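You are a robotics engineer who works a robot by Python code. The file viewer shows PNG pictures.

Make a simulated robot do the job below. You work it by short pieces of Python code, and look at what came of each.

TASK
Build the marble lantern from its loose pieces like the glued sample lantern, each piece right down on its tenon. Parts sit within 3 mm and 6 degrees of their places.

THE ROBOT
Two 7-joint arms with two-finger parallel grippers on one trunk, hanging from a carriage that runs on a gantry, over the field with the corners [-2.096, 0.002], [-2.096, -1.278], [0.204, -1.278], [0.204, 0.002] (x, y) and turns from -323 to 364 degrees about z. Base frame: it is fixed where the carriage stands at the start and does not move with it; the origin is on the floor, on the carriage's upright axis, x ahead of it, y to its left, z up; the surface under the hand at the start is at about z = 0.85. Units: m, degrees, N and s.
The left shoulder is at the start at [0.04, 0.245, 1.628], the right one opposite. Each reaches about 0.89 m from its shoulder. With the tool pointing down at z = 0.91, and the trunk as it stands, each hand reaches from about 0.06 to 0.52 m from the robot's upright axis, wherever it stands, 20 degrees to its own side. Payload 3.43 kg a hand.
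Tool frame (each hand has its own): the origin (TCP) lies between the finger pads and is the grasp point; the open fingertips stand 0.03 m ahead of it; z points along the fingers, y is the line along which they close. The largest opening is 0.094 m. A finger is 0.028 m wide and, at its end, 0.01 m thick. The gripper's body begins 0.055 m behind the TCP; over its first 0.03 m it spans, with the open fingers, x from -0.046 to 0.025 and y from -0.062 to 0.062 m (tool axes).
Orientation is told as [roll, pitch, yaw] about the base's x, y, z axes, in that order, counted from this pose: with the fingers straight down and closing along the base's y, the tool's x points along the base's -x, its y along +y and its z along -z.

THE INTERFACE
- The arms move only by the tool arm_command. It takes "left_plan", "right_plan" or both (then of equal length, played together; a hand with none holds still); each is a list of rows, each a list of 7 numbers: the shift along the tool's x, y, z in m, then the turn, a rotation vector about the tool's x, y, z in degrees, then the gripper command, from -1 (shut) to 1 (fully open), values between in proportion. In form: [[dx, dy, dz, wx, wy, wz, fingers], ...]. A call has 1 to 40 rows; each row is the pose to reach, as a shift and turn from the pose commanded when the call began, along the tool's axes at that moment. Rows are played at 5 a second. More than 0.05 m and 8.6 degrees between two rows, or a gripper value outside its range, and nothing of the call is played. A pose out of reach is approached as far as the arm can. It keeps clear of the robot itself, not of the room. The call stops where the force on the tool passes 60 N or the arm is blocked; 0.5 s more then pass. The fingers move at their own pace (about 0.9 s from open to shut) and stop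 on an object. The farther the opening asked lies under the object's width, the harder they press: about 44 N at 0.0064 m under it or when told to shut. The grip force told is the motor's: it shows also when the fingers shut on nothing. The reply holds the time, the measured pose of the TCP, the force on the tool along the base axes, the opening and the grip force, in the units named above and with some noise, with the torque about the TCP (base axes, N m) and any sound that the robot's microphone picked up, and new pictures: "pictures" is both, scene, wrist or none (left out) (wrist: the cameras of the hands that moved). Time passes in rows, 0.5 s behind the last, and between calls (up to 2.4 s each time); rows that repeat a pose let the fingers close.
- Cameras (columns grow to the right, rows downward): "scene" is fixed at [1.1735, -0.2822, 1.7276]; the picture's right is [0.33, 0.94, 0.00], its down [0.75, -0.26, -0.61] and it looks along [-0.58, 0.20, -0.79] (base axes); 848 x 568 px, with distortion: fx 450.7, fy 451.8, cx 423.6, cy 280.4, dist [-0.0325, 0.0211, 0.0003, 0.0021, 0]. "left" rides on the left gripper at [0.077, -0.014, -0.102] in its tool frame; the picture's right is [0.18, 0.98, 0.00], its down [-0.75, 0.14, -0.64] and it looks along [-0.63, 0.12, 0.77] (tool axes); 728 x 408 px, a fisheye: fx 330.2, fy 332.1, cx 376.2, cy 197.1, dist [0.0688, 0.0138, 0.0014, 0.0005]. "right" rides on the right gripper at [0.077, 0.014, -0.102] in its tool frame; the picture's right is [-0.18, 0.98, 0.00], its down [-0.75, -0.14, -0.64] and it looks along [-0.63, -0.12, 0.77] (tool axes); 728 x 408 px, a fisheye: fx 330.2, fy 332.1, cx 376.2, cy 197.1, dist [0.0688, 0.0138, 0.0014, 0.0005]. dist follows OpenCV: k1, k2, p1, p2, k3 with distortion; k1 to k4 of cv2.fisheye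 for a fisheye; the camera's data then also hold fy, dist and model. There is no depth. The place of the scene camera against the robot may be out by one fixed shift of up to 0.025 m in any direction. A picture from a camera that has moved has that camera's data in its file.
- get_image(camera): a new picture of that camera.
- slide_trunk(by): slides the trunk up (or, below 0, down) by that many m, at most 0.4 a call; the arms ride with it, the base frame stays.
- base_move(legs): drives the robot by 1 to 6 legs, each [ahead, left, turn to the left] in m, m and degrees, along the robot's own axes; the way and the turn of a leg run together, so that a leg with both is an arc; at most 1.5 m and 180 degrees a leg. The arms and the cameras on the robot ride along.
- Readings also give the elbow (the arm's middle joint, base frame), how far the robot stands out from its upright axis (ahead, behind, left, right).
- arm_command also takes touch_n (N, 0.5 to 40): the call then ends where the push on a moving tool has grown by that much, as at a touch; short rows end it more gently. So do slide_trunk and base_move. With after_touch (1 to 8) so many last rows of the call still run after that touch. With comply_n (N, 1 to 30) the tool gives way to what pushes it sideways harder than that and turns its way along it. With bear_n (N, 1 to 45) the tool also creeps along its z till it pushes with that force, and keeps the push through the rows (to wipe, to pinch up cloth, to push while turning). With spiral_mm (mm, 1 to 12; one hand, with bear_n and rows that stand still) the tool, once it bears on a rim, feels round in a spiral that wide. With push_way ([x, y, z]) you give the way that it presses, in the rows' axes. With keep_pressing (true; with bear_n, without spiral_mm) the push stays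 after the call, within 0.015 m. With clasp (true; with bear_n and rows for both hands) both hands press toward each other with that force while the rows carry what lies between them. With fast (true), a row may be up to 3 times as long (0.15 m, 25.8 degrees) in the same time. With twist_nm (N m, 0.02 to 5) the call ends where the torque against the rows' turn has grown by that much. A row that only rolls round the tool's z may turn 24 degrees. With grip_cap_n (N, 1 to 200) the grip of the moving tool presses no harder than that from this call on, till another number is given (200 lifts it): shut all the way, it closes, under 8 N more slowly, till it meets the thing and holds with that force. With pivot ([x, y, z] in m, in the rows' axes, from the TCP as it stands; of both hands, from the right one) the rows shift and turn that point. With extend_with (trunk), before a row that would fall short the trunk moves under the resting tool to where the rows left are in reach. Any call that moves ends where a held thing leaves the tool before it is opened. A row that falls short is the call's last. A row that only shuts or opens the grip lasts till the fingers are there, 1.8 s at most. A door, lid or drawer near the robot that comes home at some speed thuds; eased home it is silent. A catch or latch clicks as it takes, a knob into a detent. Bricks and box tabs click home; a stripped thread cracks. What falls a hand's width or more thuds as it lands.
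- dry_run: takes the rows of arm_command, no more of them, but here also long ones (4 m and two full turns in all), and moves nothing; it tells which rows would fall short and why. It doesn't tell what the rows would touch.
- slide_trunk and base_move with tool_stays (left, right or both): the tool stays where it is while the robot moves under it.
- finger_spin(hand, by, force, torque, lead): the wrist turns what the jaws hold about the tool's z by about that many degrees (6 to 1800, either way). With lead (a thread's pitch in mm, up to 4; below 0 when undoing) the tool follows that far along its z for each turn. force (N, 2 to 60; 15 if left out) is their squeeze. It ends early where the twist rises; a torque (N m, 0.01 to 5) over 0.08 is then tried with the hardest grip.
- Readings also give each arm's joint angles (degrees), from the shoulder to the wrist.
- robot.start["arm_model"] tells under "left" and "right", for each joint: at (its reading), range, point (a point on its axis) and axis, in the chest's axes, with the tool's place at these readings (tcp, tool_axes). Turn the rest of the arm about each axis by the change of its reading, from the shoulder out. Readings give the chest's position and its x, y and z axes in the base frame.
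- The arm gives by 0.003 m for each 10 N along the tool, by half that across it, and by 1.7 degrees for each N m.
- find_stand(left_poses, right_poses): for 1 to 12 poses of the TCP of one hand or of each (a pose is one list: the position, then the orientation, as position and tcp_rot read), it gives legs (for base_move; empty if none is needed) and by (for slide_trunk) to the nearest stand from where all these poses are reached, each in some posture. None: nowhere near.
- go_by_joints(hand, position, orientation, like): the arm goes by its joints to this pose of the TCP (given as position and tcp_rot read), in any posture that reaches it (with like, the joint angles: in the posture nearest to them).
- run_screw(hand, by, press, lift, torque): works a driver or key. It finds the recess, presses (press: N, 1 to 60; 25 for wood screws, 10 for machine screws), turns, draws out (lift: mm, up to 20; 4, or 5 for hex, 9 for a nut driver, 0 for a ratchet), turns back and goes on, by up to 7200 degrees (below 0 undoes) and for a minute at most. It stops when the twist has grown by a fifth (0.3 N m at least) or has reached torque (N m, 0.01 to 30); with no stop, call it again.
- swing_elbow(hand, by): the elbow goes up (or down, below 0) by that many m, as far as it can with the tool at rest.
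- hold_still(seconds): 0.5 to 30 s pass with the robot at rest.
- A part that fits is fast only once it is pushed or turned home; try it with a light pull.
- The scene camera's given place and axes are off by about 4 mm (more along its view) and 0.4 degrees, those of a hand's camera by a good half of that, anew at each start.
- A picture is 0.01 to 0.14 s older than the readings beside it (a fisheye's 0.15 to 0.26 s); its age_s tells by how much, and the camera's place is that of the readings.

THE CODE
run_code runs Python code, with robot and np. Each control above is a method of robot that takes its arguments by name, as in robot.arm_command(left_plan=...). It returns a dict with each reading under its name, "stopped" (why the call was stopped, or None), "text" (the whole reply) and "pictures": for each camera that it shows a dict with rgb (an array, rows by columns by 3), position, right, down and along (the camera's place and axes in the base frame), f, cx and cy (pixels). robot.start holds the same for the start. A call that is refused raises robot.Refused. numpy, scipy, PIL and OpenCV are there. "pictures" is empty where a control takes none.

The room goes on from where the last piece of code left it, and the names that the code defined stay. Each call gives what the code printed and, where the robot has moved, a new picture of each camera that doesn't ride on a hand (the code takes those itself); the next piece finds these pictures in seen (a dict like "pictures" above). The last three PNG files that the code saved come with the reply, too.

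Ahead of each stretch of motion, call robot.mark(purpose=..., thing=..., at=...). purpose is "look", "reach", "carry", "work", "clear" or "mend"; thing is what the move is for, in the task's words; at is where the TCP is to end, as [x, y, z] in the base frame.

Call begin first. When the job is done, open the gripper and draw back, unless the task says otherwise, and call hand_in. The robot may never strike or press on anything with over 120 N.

Request:
begin()

```text
The code runs in /workdir/runs/start0.
clock: 0.0
left_position: [0.6226, 0.1313, 1.1998]
left_tcp_rot: [0.0, -0.1, 0.1]
left_ft_force: [-0.4, -0.1, 0.8]
left_moment: [0.03, 0.03, -0.01]
left_opening: 0.094
left_grip_force: 0.1
left_joint angles: [36.8, -6.8, -9.3, 59.5, 1.8, -96.8, 9.6]
left_elbow: [0.2672, 0.1991, 1.3758]
right_position: [0.4735, -0.2356, 1.1625]
right_tcp_rot: [0.0, 0.0, 0.0]
right_ft_force: [0.1, -0.7, 0.8]
right_moment: [0.02, -0.01, 0.01]
right_opening: 0.094
right_grip_force: 0.1
right_joint angles: [7.9, -2.9, 3.4, 95.8, -13.9, -103.9, 10.5]
right_elbow: [0.1152, -0.2332, 1.2977]
trunk travel left (down, up): [-0.781, 0.0]
robot x, y, heading: [0.0014, -0.0019, 0.2]
stands out: [0.668, 0.094, 0.31, 0.306]
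chest position: [-0.0009, -0.0011, 1.6277]
chest axes: [[1.0, 0.0, 0.0], [0.0, 1.0, 0.0], [0.0, 0.0, 1.0]]
at 0 s; pictures: scene
```

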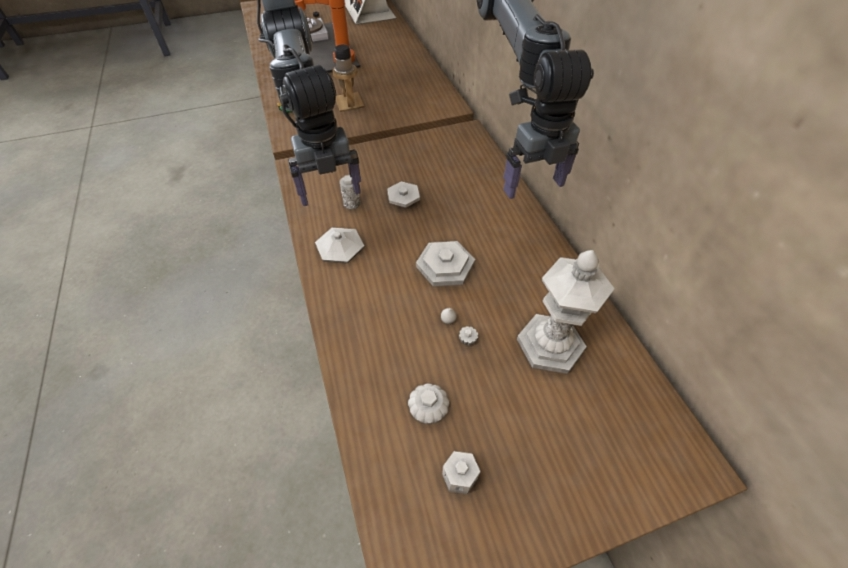

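```python
import cv2, json
from PIL import Image
print(robot.start.keys())
print(robot.start['text'])
print(robot.start['arm_model'])
P={}
for c in ['scene','left','right']:
    r=robot.get_image(camera=c)
    P[c]=r['pictures'][c]
    print(c,{k:v for k,v in P[c].items() if k!='rgb'})
im=Image.fromarray(P['scene']['rgb']).crop((280,150,660,520)).resize((1520,1480),Image.LANCZOS); im.save('s.png')
Image.fromarray(P['left']['rgb']).resize((1456,816),Image.LANCZOS).save('l.png')
Image.fromarray(P['right']['rgb']).resize((1456,816),Image.LANCZOS).save('r.png')
```

```text
dict_keys(['stopped', 'text', 'clock', 'left_position', 'left_tcp_rot', 'left_ft_force', 'left_moment', 'left_opening', 'left_grip_force', 'left_joint angles', 'left_elbow', 'right_position', 'right_tcp_rot', 'right_ft_force', 'right_moment', 'right_opening', 'right_grip_force', 'right_joint angles', 'right_elbow', 'trunk travel left (down, up)', 'robot x, y, heading', 'stands out', 'chest position', 'chest axes', 'pictures', 'arm_model'])
clock: 0.0
left_position: [0.6226, 0.1313, 1.1998]
left_tcp_rot: [0.0, -0.1, 0.1]
left_ft_force: [-0.4, -0.1, 0.8]
left_moment: [0.03, 0.03, -0.01]
left_opening: 0.094
left_grip_force: 0.1
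left_joint angles: [36.8, -6.8, -9.3, 59.5, 1.8, -96.8, 9.6]
left_elbow: [0.2672, 0.1991, 1.3758]
right_position: [0.4735, -0.2356, 1.1625]
right_tcp_rot: [0.0, 0.0, 0.0]
right_ft_force: [0.1, -0.7, 0.8]
right_moment: [0.02, -0.01, 0.01]
right_opening: 0.094
right_grip_force: 0.1
right_joint angles: [7.9, -2.9, 3.4, 95.8, -13.9, -103.9, 10.5]
right_elbow: [0.1152, -0.2332, 1.2977]
trunk travel left (down, up): [-0.781, 0.0]
robot x, y, heading: [0.0014, -0.0019, 0.2]
stands out: [0.668, 0.094, 0.31, 0.306]
chest position: [-0.0009, -0.0011, 1.6277]
chest axes: [[1.0, 0.0, 0.0], [0.0, 1.0, 0.0], [0.0, 0.0, 1.0]]
{'left': {'at': [36.83, -6.75, -9.28, 59.48, 1.83, -96.83, 9.64], 'range': [[-66.0, 170.0], [-23.0, 147.0], [-147.0, 147.0], [2.0, 144.0], [-84.0, 84.0], [-115.0, 115.0], [-172.0, 172.0]], 'point': [[0.04, 0.1732, 0.0], [0.04, 0.2462, 0.0], [0.1005, 0.2342, -0.0808], [0.266, 0.2013, -0.2503], [0.5451, 0.1448, -0.2477], [0.6216, 0.1318, -0.2384], [0.6216, 0.1318, -0.2934]], 'axis': [[0.0, -1.0, 0.0], [0.8005, 0.0, 0.5994], [-0.5952, 0.1176, 0.7949], [-0.1986, -0.9801, -0.0038], [-0.1173, 0.0199, 0.9929], [-0.1675, -0.9859, 0.0], [0.0, 0.0, 1.0]], 'slides': [False, False, False, False, False, False, False], 'tcp': [0.6216, 0.1318, -0.4284], 'tool_axes': [[-1.0, 0.0, 0.0], [0.0, 1.0, 0.0], [0.0, 0.0, -1.0]]}, 'right': {'at': [7.89, -2.88, 3.39, 95.82, -13.89, -103.92, 10.52], 'range': [[-66.0, 170.0], [-23.0, 147.0], [-147.0, 147.0], [2.0, 144.0], [-84.0, 84.0], [-115.0, 115.0], [-172.0, 172.0]], 'point': [[0.04, -0.1732, 0.0], [0.04, -0.2462, 0.0], [0.0539, -0.2411, -0.1005], [0.1174, -0.231, -0.331], [0.3994, -0.2477, -0.2952], [0.474, -0.2339, -0.2764], [0.474, -0.2339, -0.3314]], 'axis': [[0.0, -1.0, 0.0], [-0.9905, 0.0, -0.1372], [0.137, 0.0502, -0.9893], [-0.0517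, -0.997, -0.0578], [0.2366, 0.044, -0.9706], [0.1826, -0.9832, 0.0], [0.0001, 0.0, -1.0]], 'slides': [False, False, False, False, False, False, False], 'tcp': [0.474, -0.2339, -0.4664], 'tool_axes': [[-1.0, 0.0, -0.0001], [0.0, 1.0, 0.0], [0.0001, 0.0, -1.0]]}}
scene {'position': array([ 1.1735, -0.2822,  1.7276]), 'right': array([0.3279, 0.9447, 0.    ]), 'down': array([ 0.7486, -0.2598, -0.61  ]), 'along': array([-0.5762,  0.2   , -0.7924]), 'f': 450.7, 'cx': 423.6, 'cy': 280.4, 'fy': 451.8, 'dist': array([-0.0325,  0.0211,  0.0003,  0.0021,  0.    ]), 'model': 'radial', 'age_s': 0.021}
left {'position': array([0.5429, 0.1161, 1.3003]), 'right': array([-1.839e-01,  9.829e-01,  4.000e-04]), 'down': array([0.7531, 0.1407, 0.6426]), 'along': array([ 0.6317,  0.1185, -0.7662]), 'f': 330.2, 'cx': 376.2, 'cy': 197.1, 'fy': 332.1, 'dist': array([0.0688, 0.0138, 0.0014, 0.0005]), 'model': 'fisheye', 'age_s': 0.211}
right {'position': array([ 0.3979, -0.2209,  1.2645]), 'right': array([1.851e-01, 9.827e-01, 2.000e-04]), 'down': array([ 0.7533, -0.1421,  0.6422]), 'along': array([ 0.6312, -0.1187, -0.7666]), 'f': 330.2, 'cx': 376.2, 'cy': 197.1, 'fy': 332.1, 'dist': array([0.0688, 0.0138, 0.0014, 0.0005]), 'model': 'fisheye', 'age_s': 0.182}
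at 0 s; pictures: s.png, l.png, r.png
```

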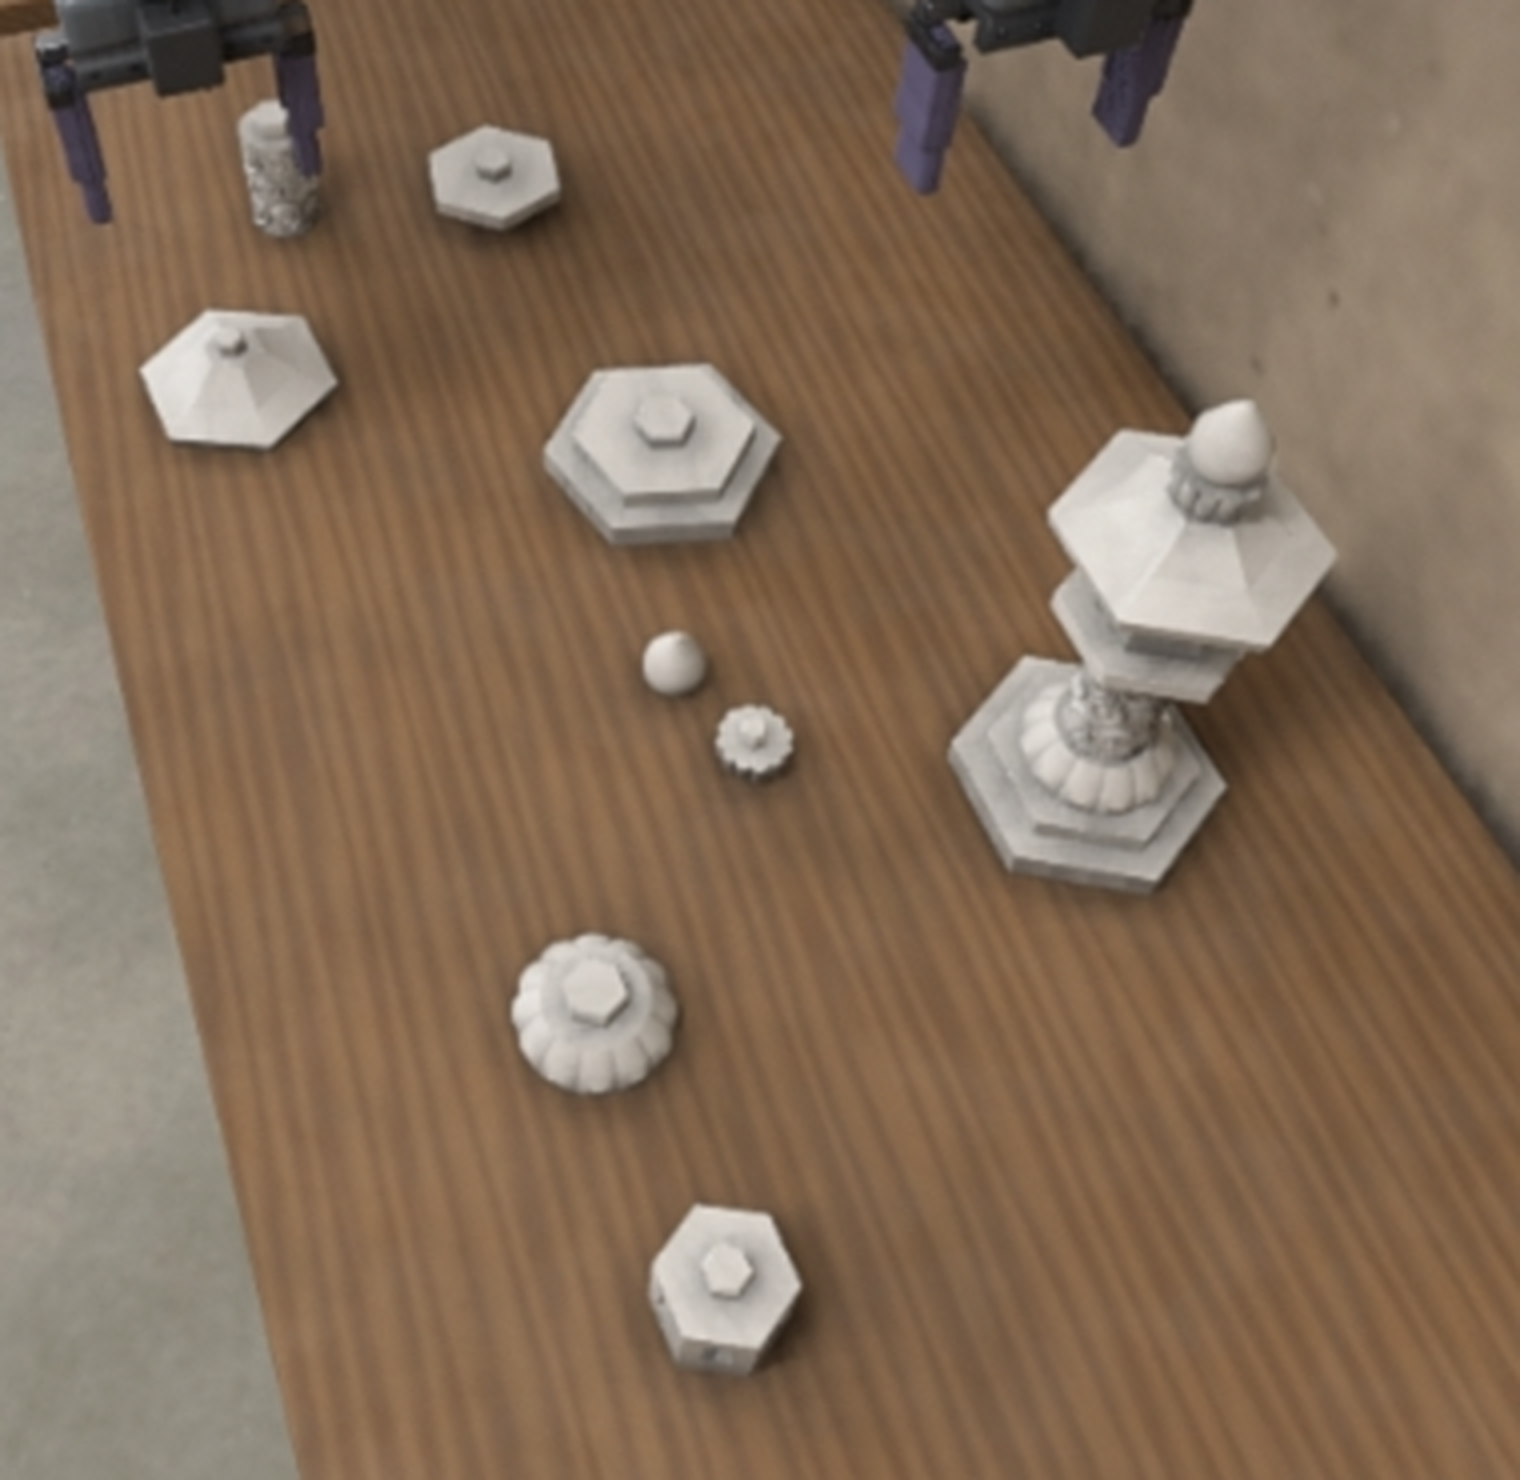

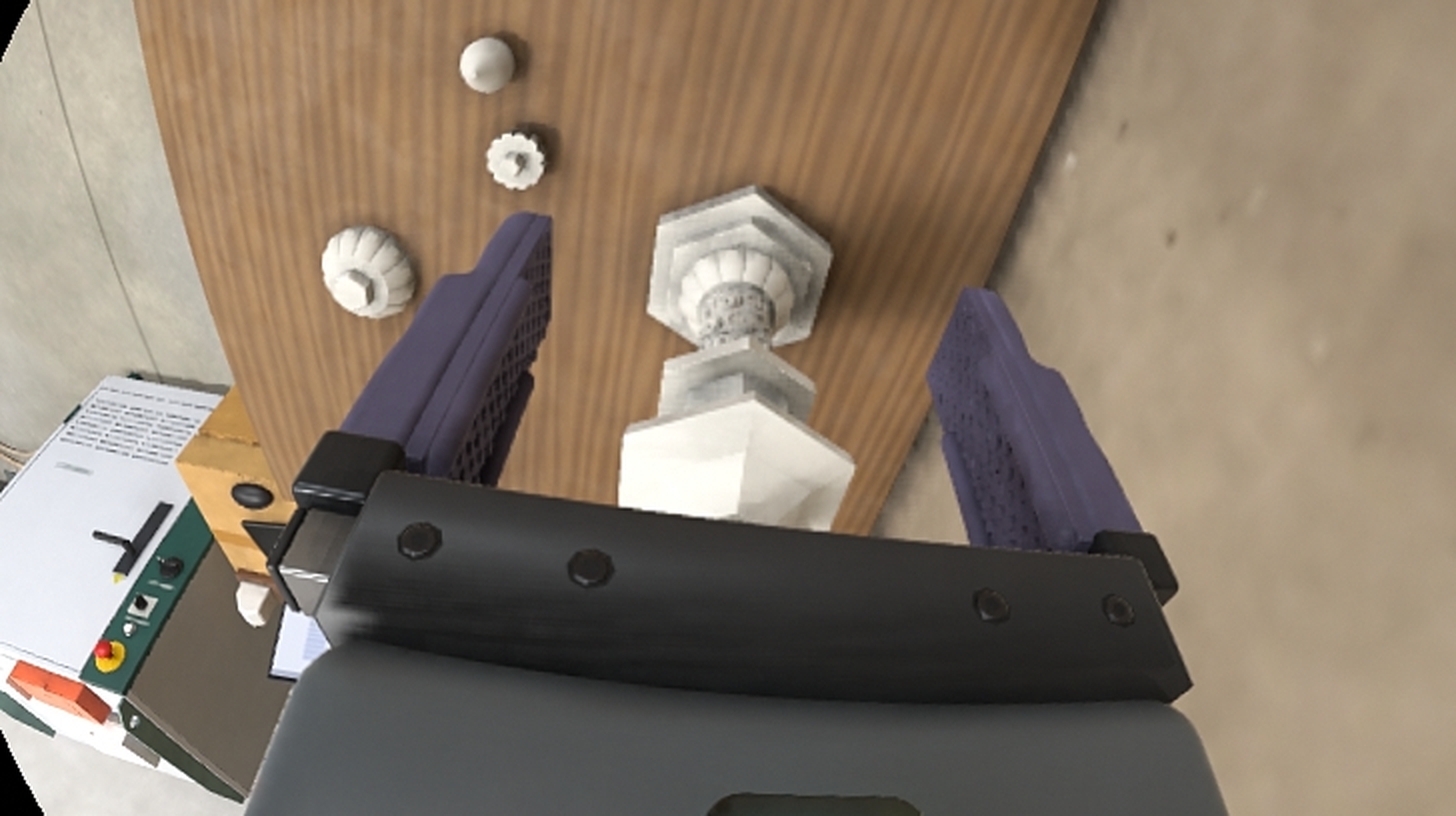

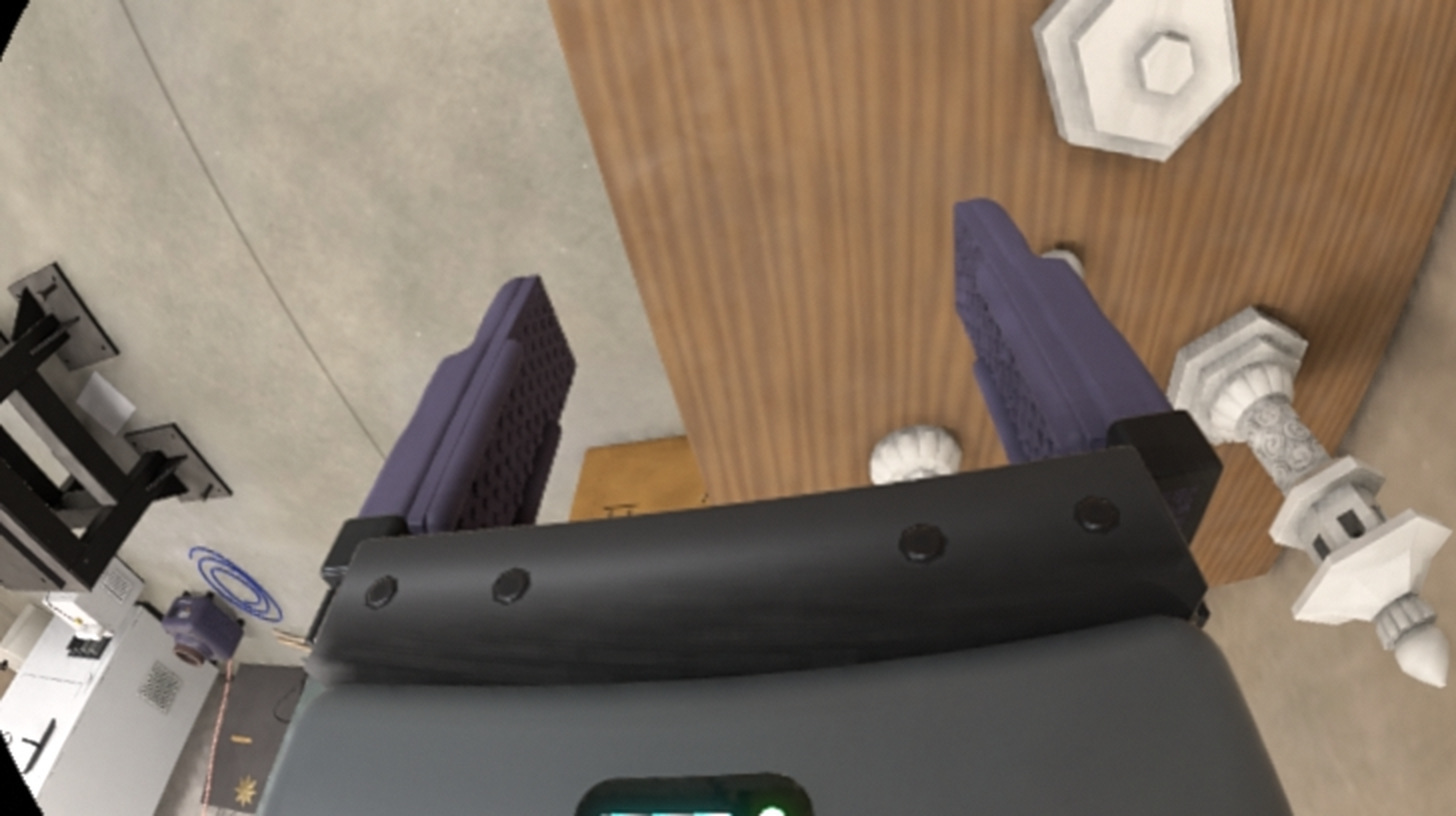

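```python
from scipy.spatial.transform import Rotation as Rot
from scipy.optimize import least_squares
from PIL import ImageDraw
def camR(c): return np.array([c['right'],c['down'],c['along']])
def proj(c,X):
    X=np.atleast_2d(np.array(X,float)); p=(X-c['position'])@camR(c).T
    d=c['dist']
    if c['model']=='fisheye':
        r=np.hypot(p[:,0],p[:,1]); th=np.arctan2(r,p[:,2])
        td=th*(1+d[0]*th**2+d[1]*th**4+d[2]*th**6+d[3]*th**8)
        s=td/np.maximum(r,1e-12); x=p[:,0]*s; y=p[:,1]*s
    else:
        a=p[:,0]/p[:,2]; b=p[:,1]/p[:,2]; r2=a*a+b*b
        k=1+d[0]*r2+d[1]*r2**2+d[4]*r2**3
        x=a*k+2*d[2]*a*b+d[3]*(r2+2*a*a); y=b*k+d[2]*(r2+2*b*b)+2*d[3]*a*b
    return np.stack([c['f']*x+c['cx'],c['fy']*y+c['cy']],1)
def ray(c,uv):
    uv=np.atleast_2d(np.array(uv,float)); x=(uv[:,0]-c['cx'])/c['f']; y=(uv[:,1]-c['cy'])/c['fy']; d=c['dist']
    if c['model']=='fisheye':
        td=np.hypot(x,y); th=td.copy()
        for _ in range(30): th=td/(1+d[0]*th**2+d[1]*th**4+d[2]*th**6+d[3]*th**8)
        s=np.sin(th)/np.maximum(td,1e-12); v=np.stack([x*s,y*s,np.cos(th)],1)
    else:
        a=x.copy(); b=y.copy()
        for _ in range(30):
            r2=a*a+b*b; k=1+d[0]*r2+d[1]*r2**2+d[4]*r2**3
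            a,b=(x-2*d[2]*a*b-d[3]*(r2+2*a*a))/k,(y-d[2]*(r2+2*b*b)-2*d[3]*a*b)/k
        v=np.stack([a,b,np.ones_like(a)],1); v/=np.linalg.norm(v,axis=1)[:,None]
    return v@np.linalg.inv(camR(c)).T
def onz(c,uv,z):
    v=ray(c,uv); t=(z-c['position'][2])/v[:,2]; return c['position']+v*t[:,None]
def tri(obs):
    A=np.zeros((3,3)); b=np.zeros(3)
    for c,uv in obs:
        v=ray(c,uv)[0]; v/=np.linalg.norm(v); M=np.eye(3)-np.outer(v,v); A+=M; b+=M@c['position']
    X=np.linalg.solve(A,b); return X,[np.round(proj(c,X)[0]-uv,1) for c,uv in obs]
def avg(cam,n=8):
    L=[robot.get_image(camera=cam)['pictures'][cam] for _ in range(n)]
    c=dict(L[-1]); c['rgb']=np.mean([l['rgb'].astype(float) for l in L],0)
    for k in ['position','right','down','along']: c[k]=np.mean([l[k] for l in L],0)
    c['spread']=np.std([l['position'] for l in L],0)
    return c
def crop(c,box,s,name=None,grid=10,gain=None):
    x0,y0,x1,y1=box
    M=np.array([[s,0,-(x0)*s],[0,s,-(y0)*s]],float)
    a=cv2.warpAffine(np.float32(c['rgb']),M,(int((x1-x0)*s),int((y1-y0)*s)),flags=cv2.INTER_CUBIC)
    if gain: a=(a-gain[0])*255/(gain[1]-gain[0])
    im=Image.fromarray(np.uint8(np.clip(a,0,255)))
    d=ImageDraw.Draw(im)
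    if grid:
        for x in range(int(np.ceil(x0/grid))*grid,int(x1),grid): d.line([( (x-x0)*s,0),((x-x0)*s,6)],fill=(255,255,0)); d.text(((x-x0)*s+2,6),str(x),fill=(255,255,0))
        for y in range(int(np.ceil(y0/grid))*grid,int(y1),grid): d.line([(0,(y-y0)*s),(6,(y-y0)*s)],fill=(255,255,0)); d.text((8,(y-y0)*s-4),str(y),fill=(255,255,0))
    if name: im.save(name)
    return im
S0=avg('scene',16); L0=avg('left',16); R0=avg('right',16)
print(S0['spread'],L0['spread'],R0['spread'])
crop(S0,(505,240,625,385),9,'s.png')
crop(R0,(570,140,728,355),7,'r.png')
crop(L0,(295,80,440,280),7,'l.png')
```

```text
[2.22044605e-16 0.00000000e+00 2.22044605e-16] [1.11022302e-16 4.16333634e-17 0.00000000e+00] [0.00000000e+00 2.77555756e-17 4.44089210e-16]
at 0 s; pictures: s.png, r.png, l.png
```

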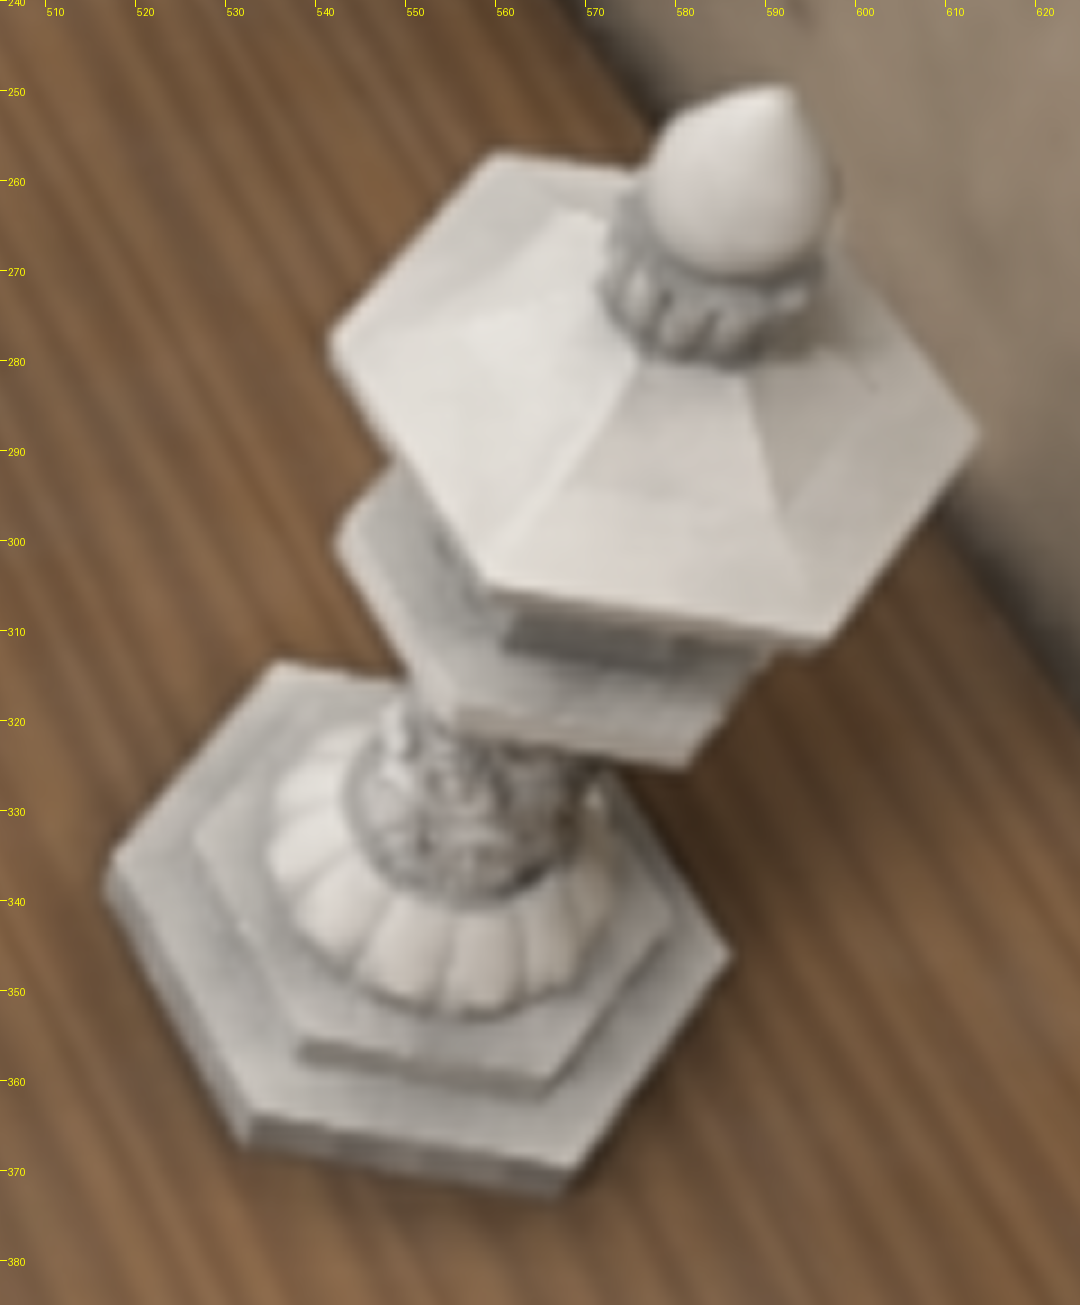

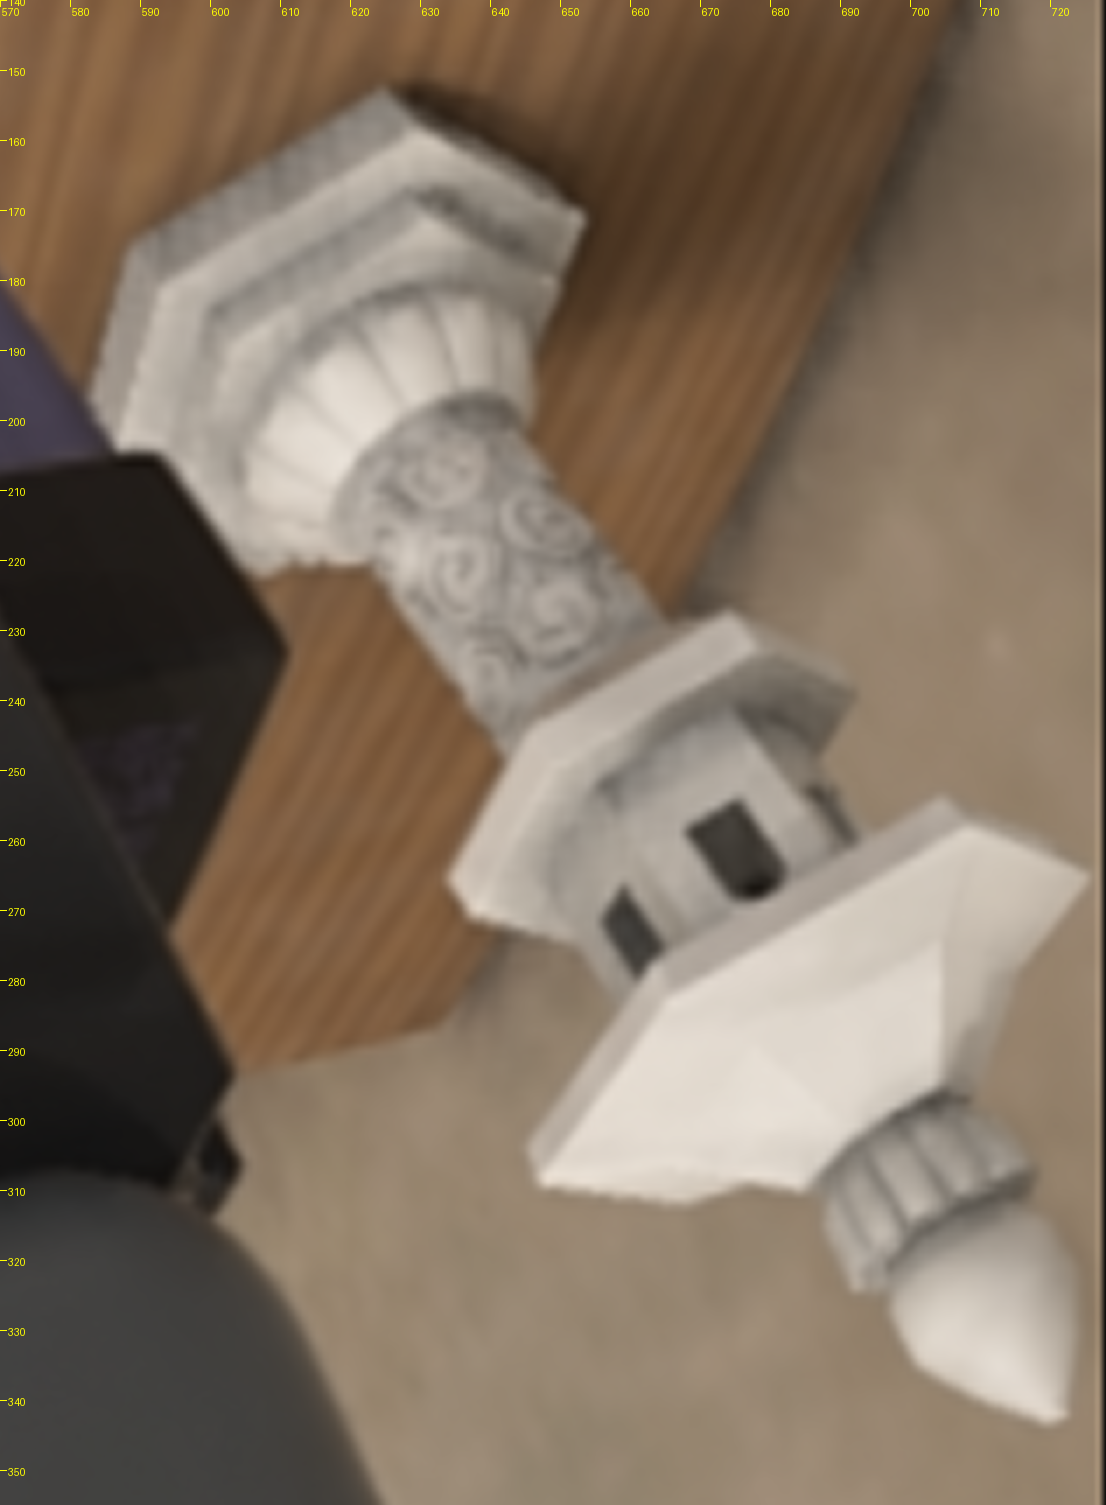

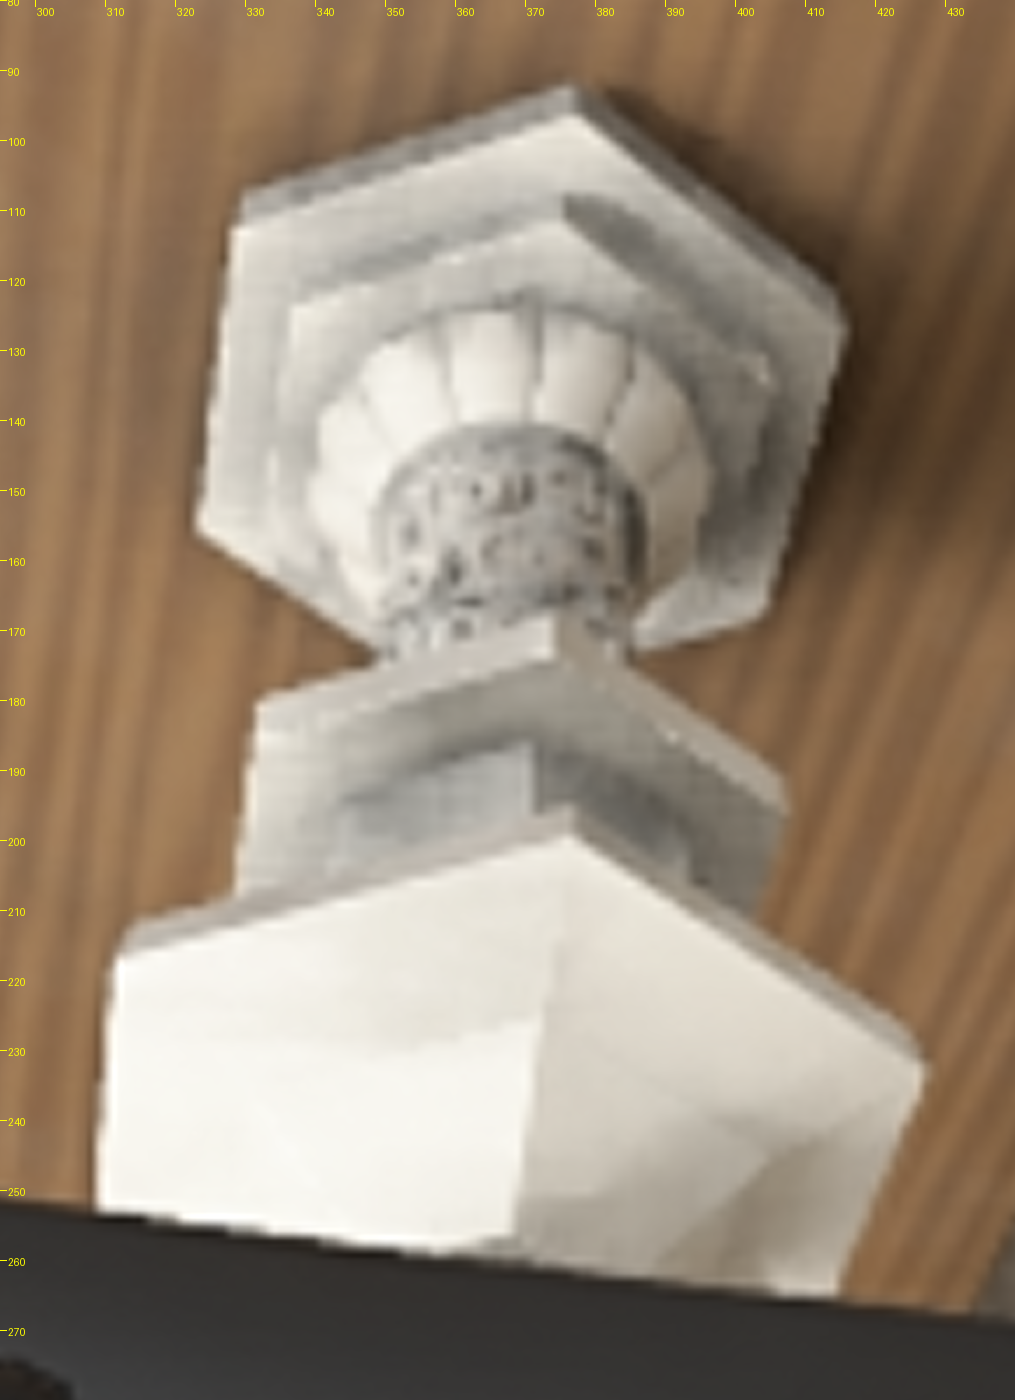

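```python
crop(S0,(305,165,485,295),8,'s.png')
crop(S0,(395,295,505,505),7,'s2.png')
a=crop(L0,(150,5,290,170),7); b=crop(R0,(505,0,635,90),7)
im=Image.new('RGB',(a.width+b.width,a.height)); im.paste(a,(0,0)); im.paste(b,(a.width,0)); im.paste(crop(R0,(425,200,495,250),7),(a.width,650)); im.save('l.png')
```

```text
at 0 s; pictures: s.png, s2.png, l.png
```

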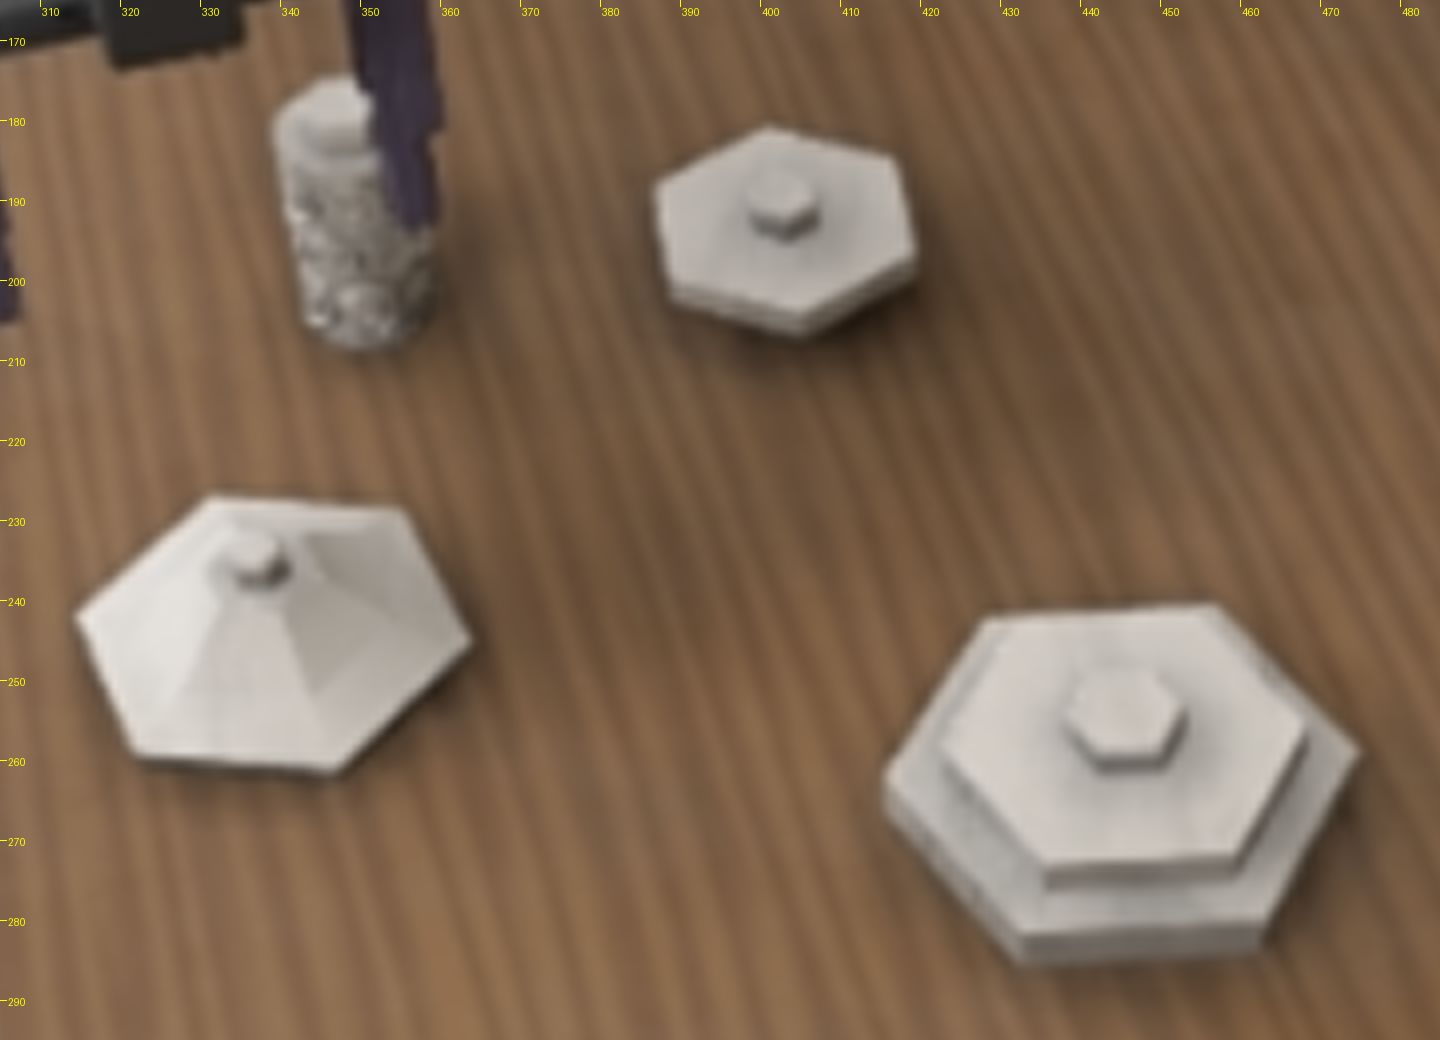

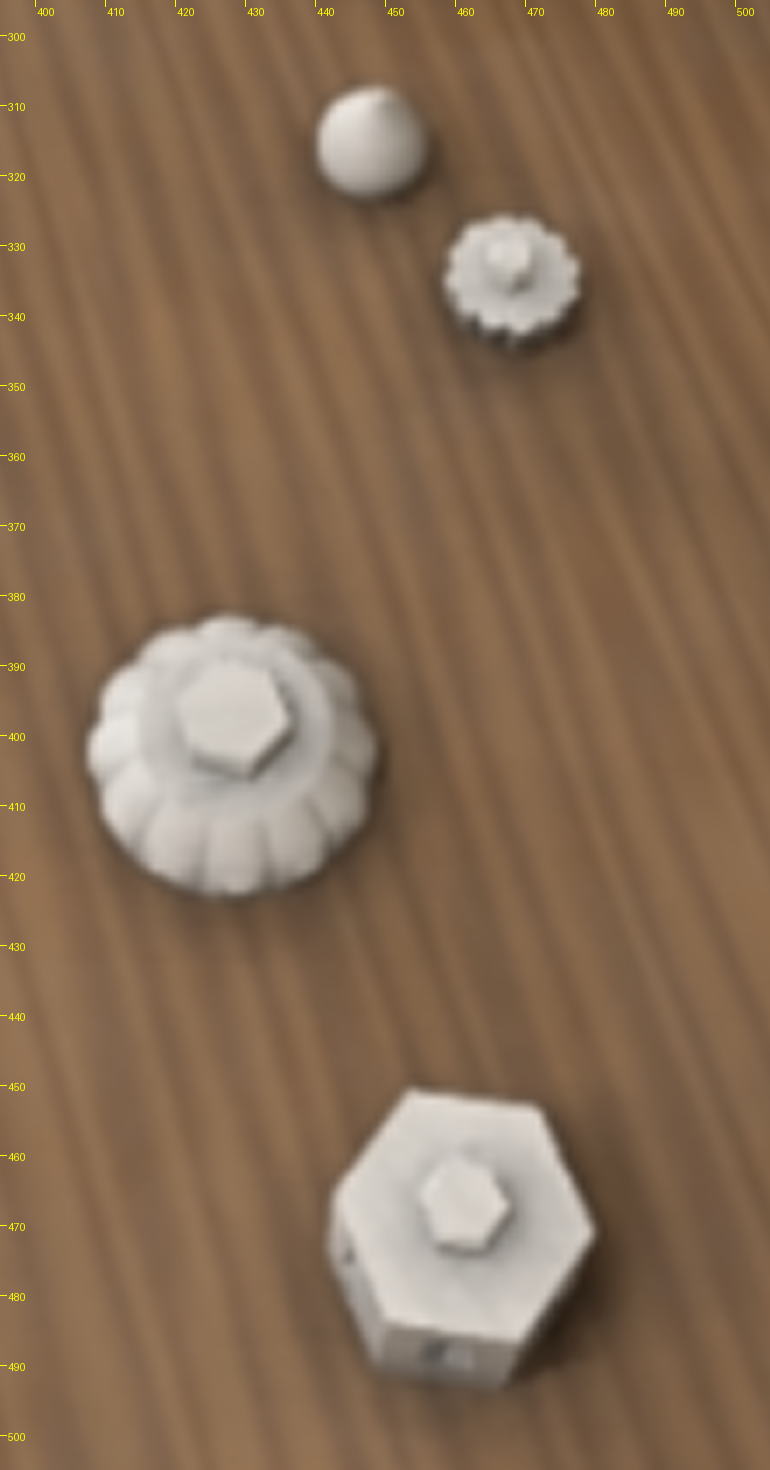

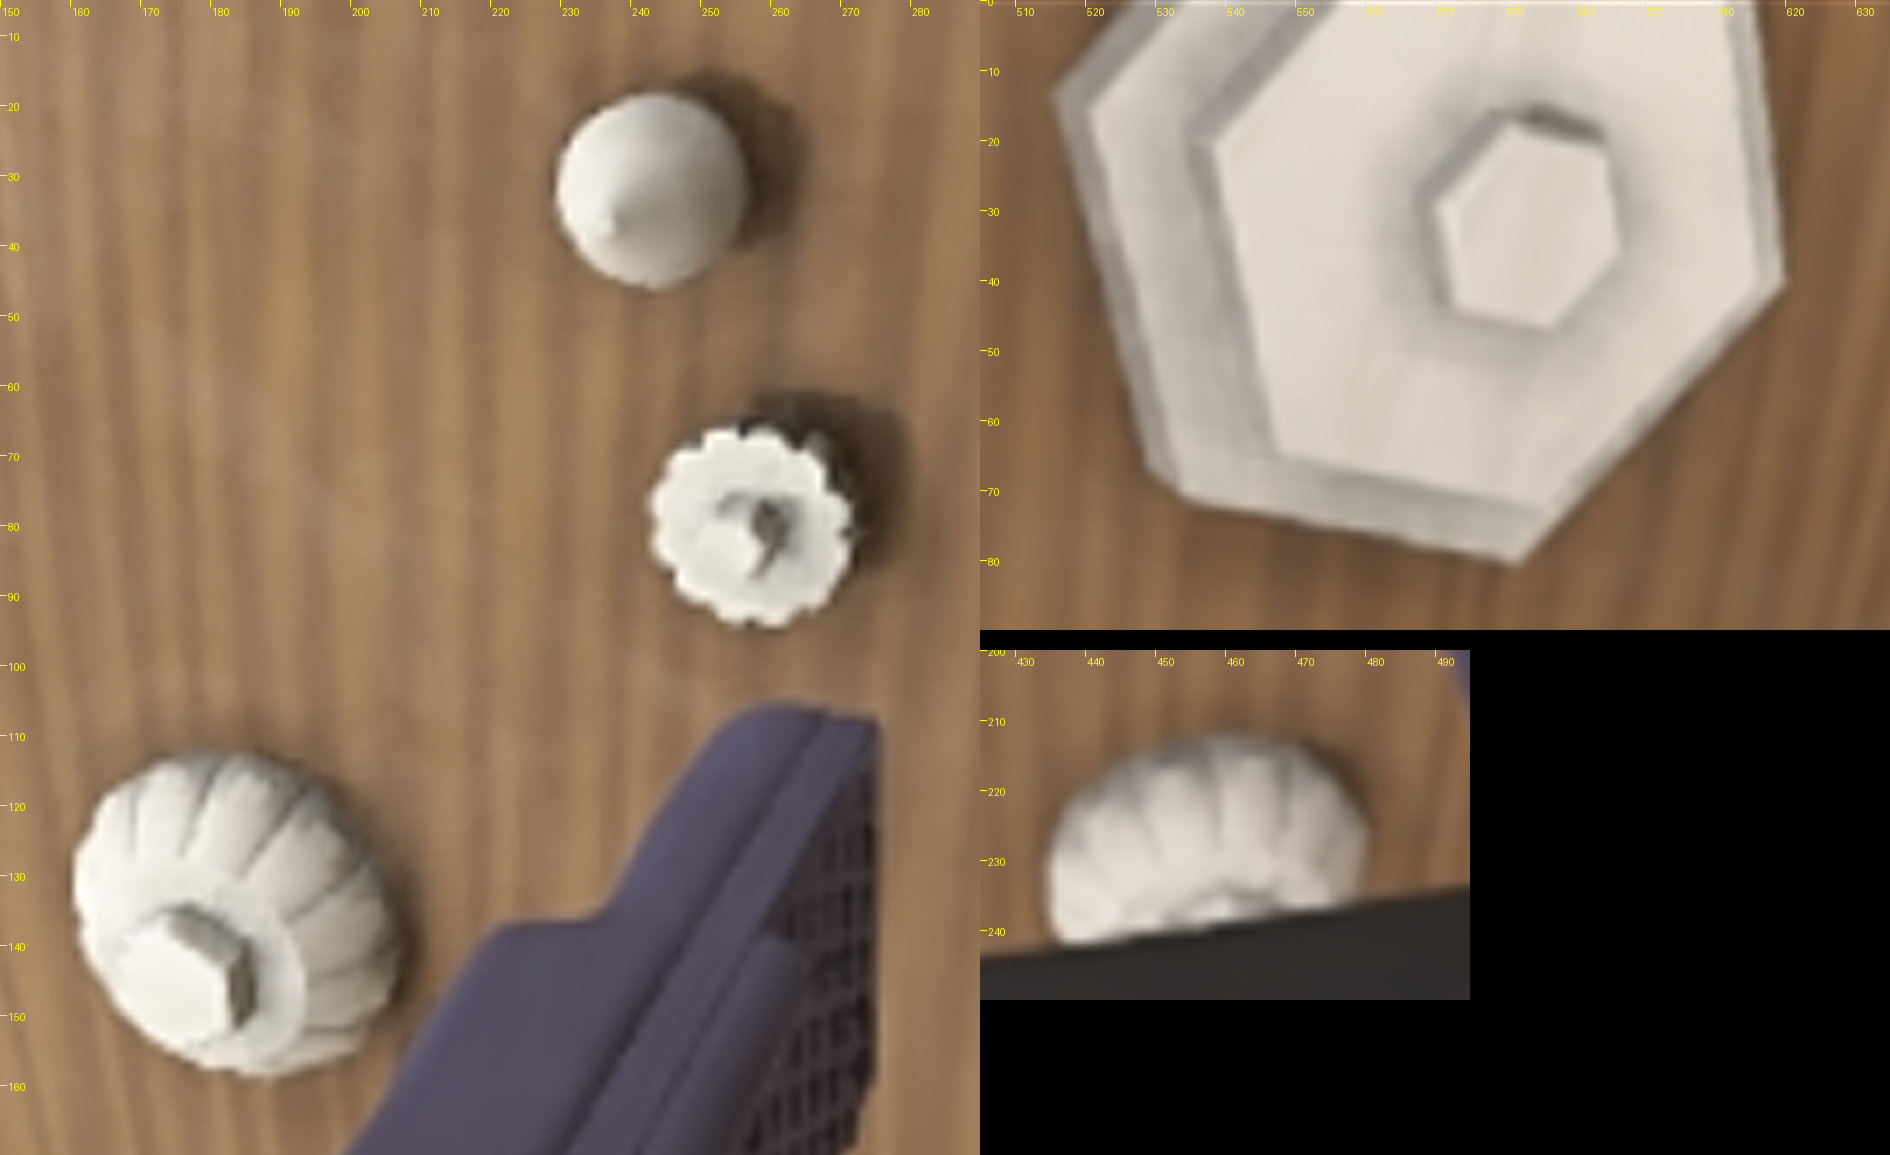

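```python
def px(box,s,pts): return [(box[0]+x/s,box[1]+y/s) for x,y in pts]
OBS=[]  # (img, piece, ring, uv)
IM={'S0':S0,'L0':L0,'R0':R0}; WHO={'S0':'scene','L0':'left','R0':'right'}
def add(img,piece,ring,box,s,pts,w=1.0):
    for uv in px(box,s,pts): OBS.append([img,piece,ring,np.array(uv),w])
b=(505,240);s=9
add('S0','sample','b1t',b,s,[(275,660),(110,860),(250,1113),(572,1165),(732,955)])
add('S0','sample','b1b',b,s,[(103,895),(243,1145),(565,1197)],.6)
add('S0','sample','b2t',b,s,[(195,835),(302,1040),(545,1075),(672,915)])
add('S0','sample','b2b',b,s,[(298,1063),(543,1098)],.6)
add('S0','sample','plt',b,s,[(457,705),(692,740)])
add('S0','sample','plb',b,s,[(453,730),(688,770)],.6)
add('S0','sample','rft',b,s,[(495,150),(330,340),(487,578),(833,630),(980,432)])
add('S0','sample','tip',b,s,[(783,90)],.6)
b=(570,140);s=7
add('R0','sample','b1b',b,s,[(385,88),(130,245),(90,400)],.6)
add('R0','sample','b1t',b,s,[(420,130),(160,293),(587,215),(118,440)])
add('R0','sample','b2t',b,s,[(425,220),(225,345),(558,285)])
add('R0','sample','b2b',b,s,[(420,188),(210,308)],.6)
add('R0','sample','plb',b,s,[(733,610),(530,735),(447,880)])
add('R0','sample','plt',b,s,[(760,650),(553,770),(468,913),(857,690)])
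add('R0','sample','rfb',b,s,[(943,795),(648,968),(527,1150)])
add('R0','sample','rft',b,s,[(968,822),(668,997),(543,1187),(1090,877)])
add('R0','sample','tip',b,s,[(1062,1418)],.6)
b=(295,80);s=7
add('L0','sample','b1t',b,s,[(575,115),(232,228),(197,528),(848,328),(768,610)])
add('L0','sample','b1b',b,s,[(572,85),(245,192)],.6)
add('L0','sample','b2t',b,s,[(563,222),(292,310)])
add('L0','sample','plt',b,s,[(553,657),(790,812)])
add('L0','sample','plb',b,s,[(555,615),(258,703)])
add('L0','sample','rft',b,s,[(570,835),(117,960),(928,1070)])
add('L0','sample','rfb',b,s,[(570,805),(130,922)])
b=(305,165);s=8
add('S0','base','b1t',b,s,[(884,775),(1020,932),(1265,918),(1360,750)])
add('S0','base','b1b',b,s,[(884,808),(1018,966),(1262,953)],.6)
add('S0','base','b2t',b,s,[(940,745),(1045,865),(1232,853),(1307,725)])
add('S0','base','b2b',b,s,[(1045,892),(1235,880)],.6)
add('S0','base','bten',b,s,[(1066,715),(1100,757),(1162,754),(1186,710)])
add('S0','plat','plt_',b,s,[(768,126),(654,187),(670,285),(803,315),(917,252),(895,157)])
add('S0','plat','plb_',b,s,[(672,303),(803,337),(917,272)],.6)
add('S0','roof','rft_',b,s,[(210,495),(76,615),(135,752),(337,770),(472,640),(403,510)])
b=(505,0);s=7
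def sh(p): return [(x-980,y) for x,y in p]
add('R0','base','b1t',b,s,sh([(1090,112),(1185,497),(1518,565),(1786,285)]))
add('R0','base','b1b',b,s,sh([(1053,97),(1147,468)]),.6)
add('R0','base','b2t',b,s,sh([(1213,147),(1282,455),(1540,512),(1755,275)]))
add('R0','base','bten',b,s,sh([(1510,124),(1436,207),(1455,312),(1549,329),(1622,250),(1604,147)]))
b=(395,295);s=7
add('S0','fire','fbt_',b,s,[(410,1088),(333,1197),(388,1325),(523,1340),(596,1232),(540,1105)])
add('S0','fire','fbb_',b,s,[(372,1372),(500,1388)],.6)
add('S0','fire','ften_',b,s,[(452,1157),(420,1200),(440,1243),(487,1247),(510,1207),(492,1163)],.6)
add('S0','lotus','lten_',b,s,[(178,700),(190,752),(248,767),(290,722),(272,672)],.6)
b=(150,5);s=7
add('L0','lotus','lten_',b,s,[(172,935),(225,970),(229,1030),(120,958)],.6)
# initial values
print(onz(S0,[(445,262),(403,197),(339,247),(350,203),(428,405),(461,478),(468,337),(448,318),(551,345)],0.85))
print(tri([(L0,px((295,80),7,[(575,115)])[0]),(R0,px((570,140),7,[(420,130)])[0])]))
print(tri([(L0,px((295,80),7,[(232,228)])[0]),(R0,px((570,140),7,[(160,293)])[0])]))
```

```text
[[ 0.49754812  0.00987029  0.85      ]
 [ 0.23125918 -0.01782025  0.85      ]
 [ 0.3590487  -0.2334705   0.85      ]
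 [ 0.20536256 -0.16749398  0.85      ]
 [ 0.83902936 -0.15680513  0.85      ]
 [ 0.99139801 -0.14630607  0.85      ]
 [ 0.71877844 -0.01906381  0.85      ]
 [ 0.65700027 -0.04330118  0.85      ]
 [ 0.79812107  0.14687678  0.85      ]]
(array([0.72174442, 0.15082303, 0.86634757]), [array([-0.2,  0.3]), array([ 0.1, -0.2])])
(array([0.75907881, 0.08559641, 0.86679054]), [array([-0.5,  0.7]), array([ 0.2, -0.7])])
at 0 s; pictures: none, as the robot has not moved
```

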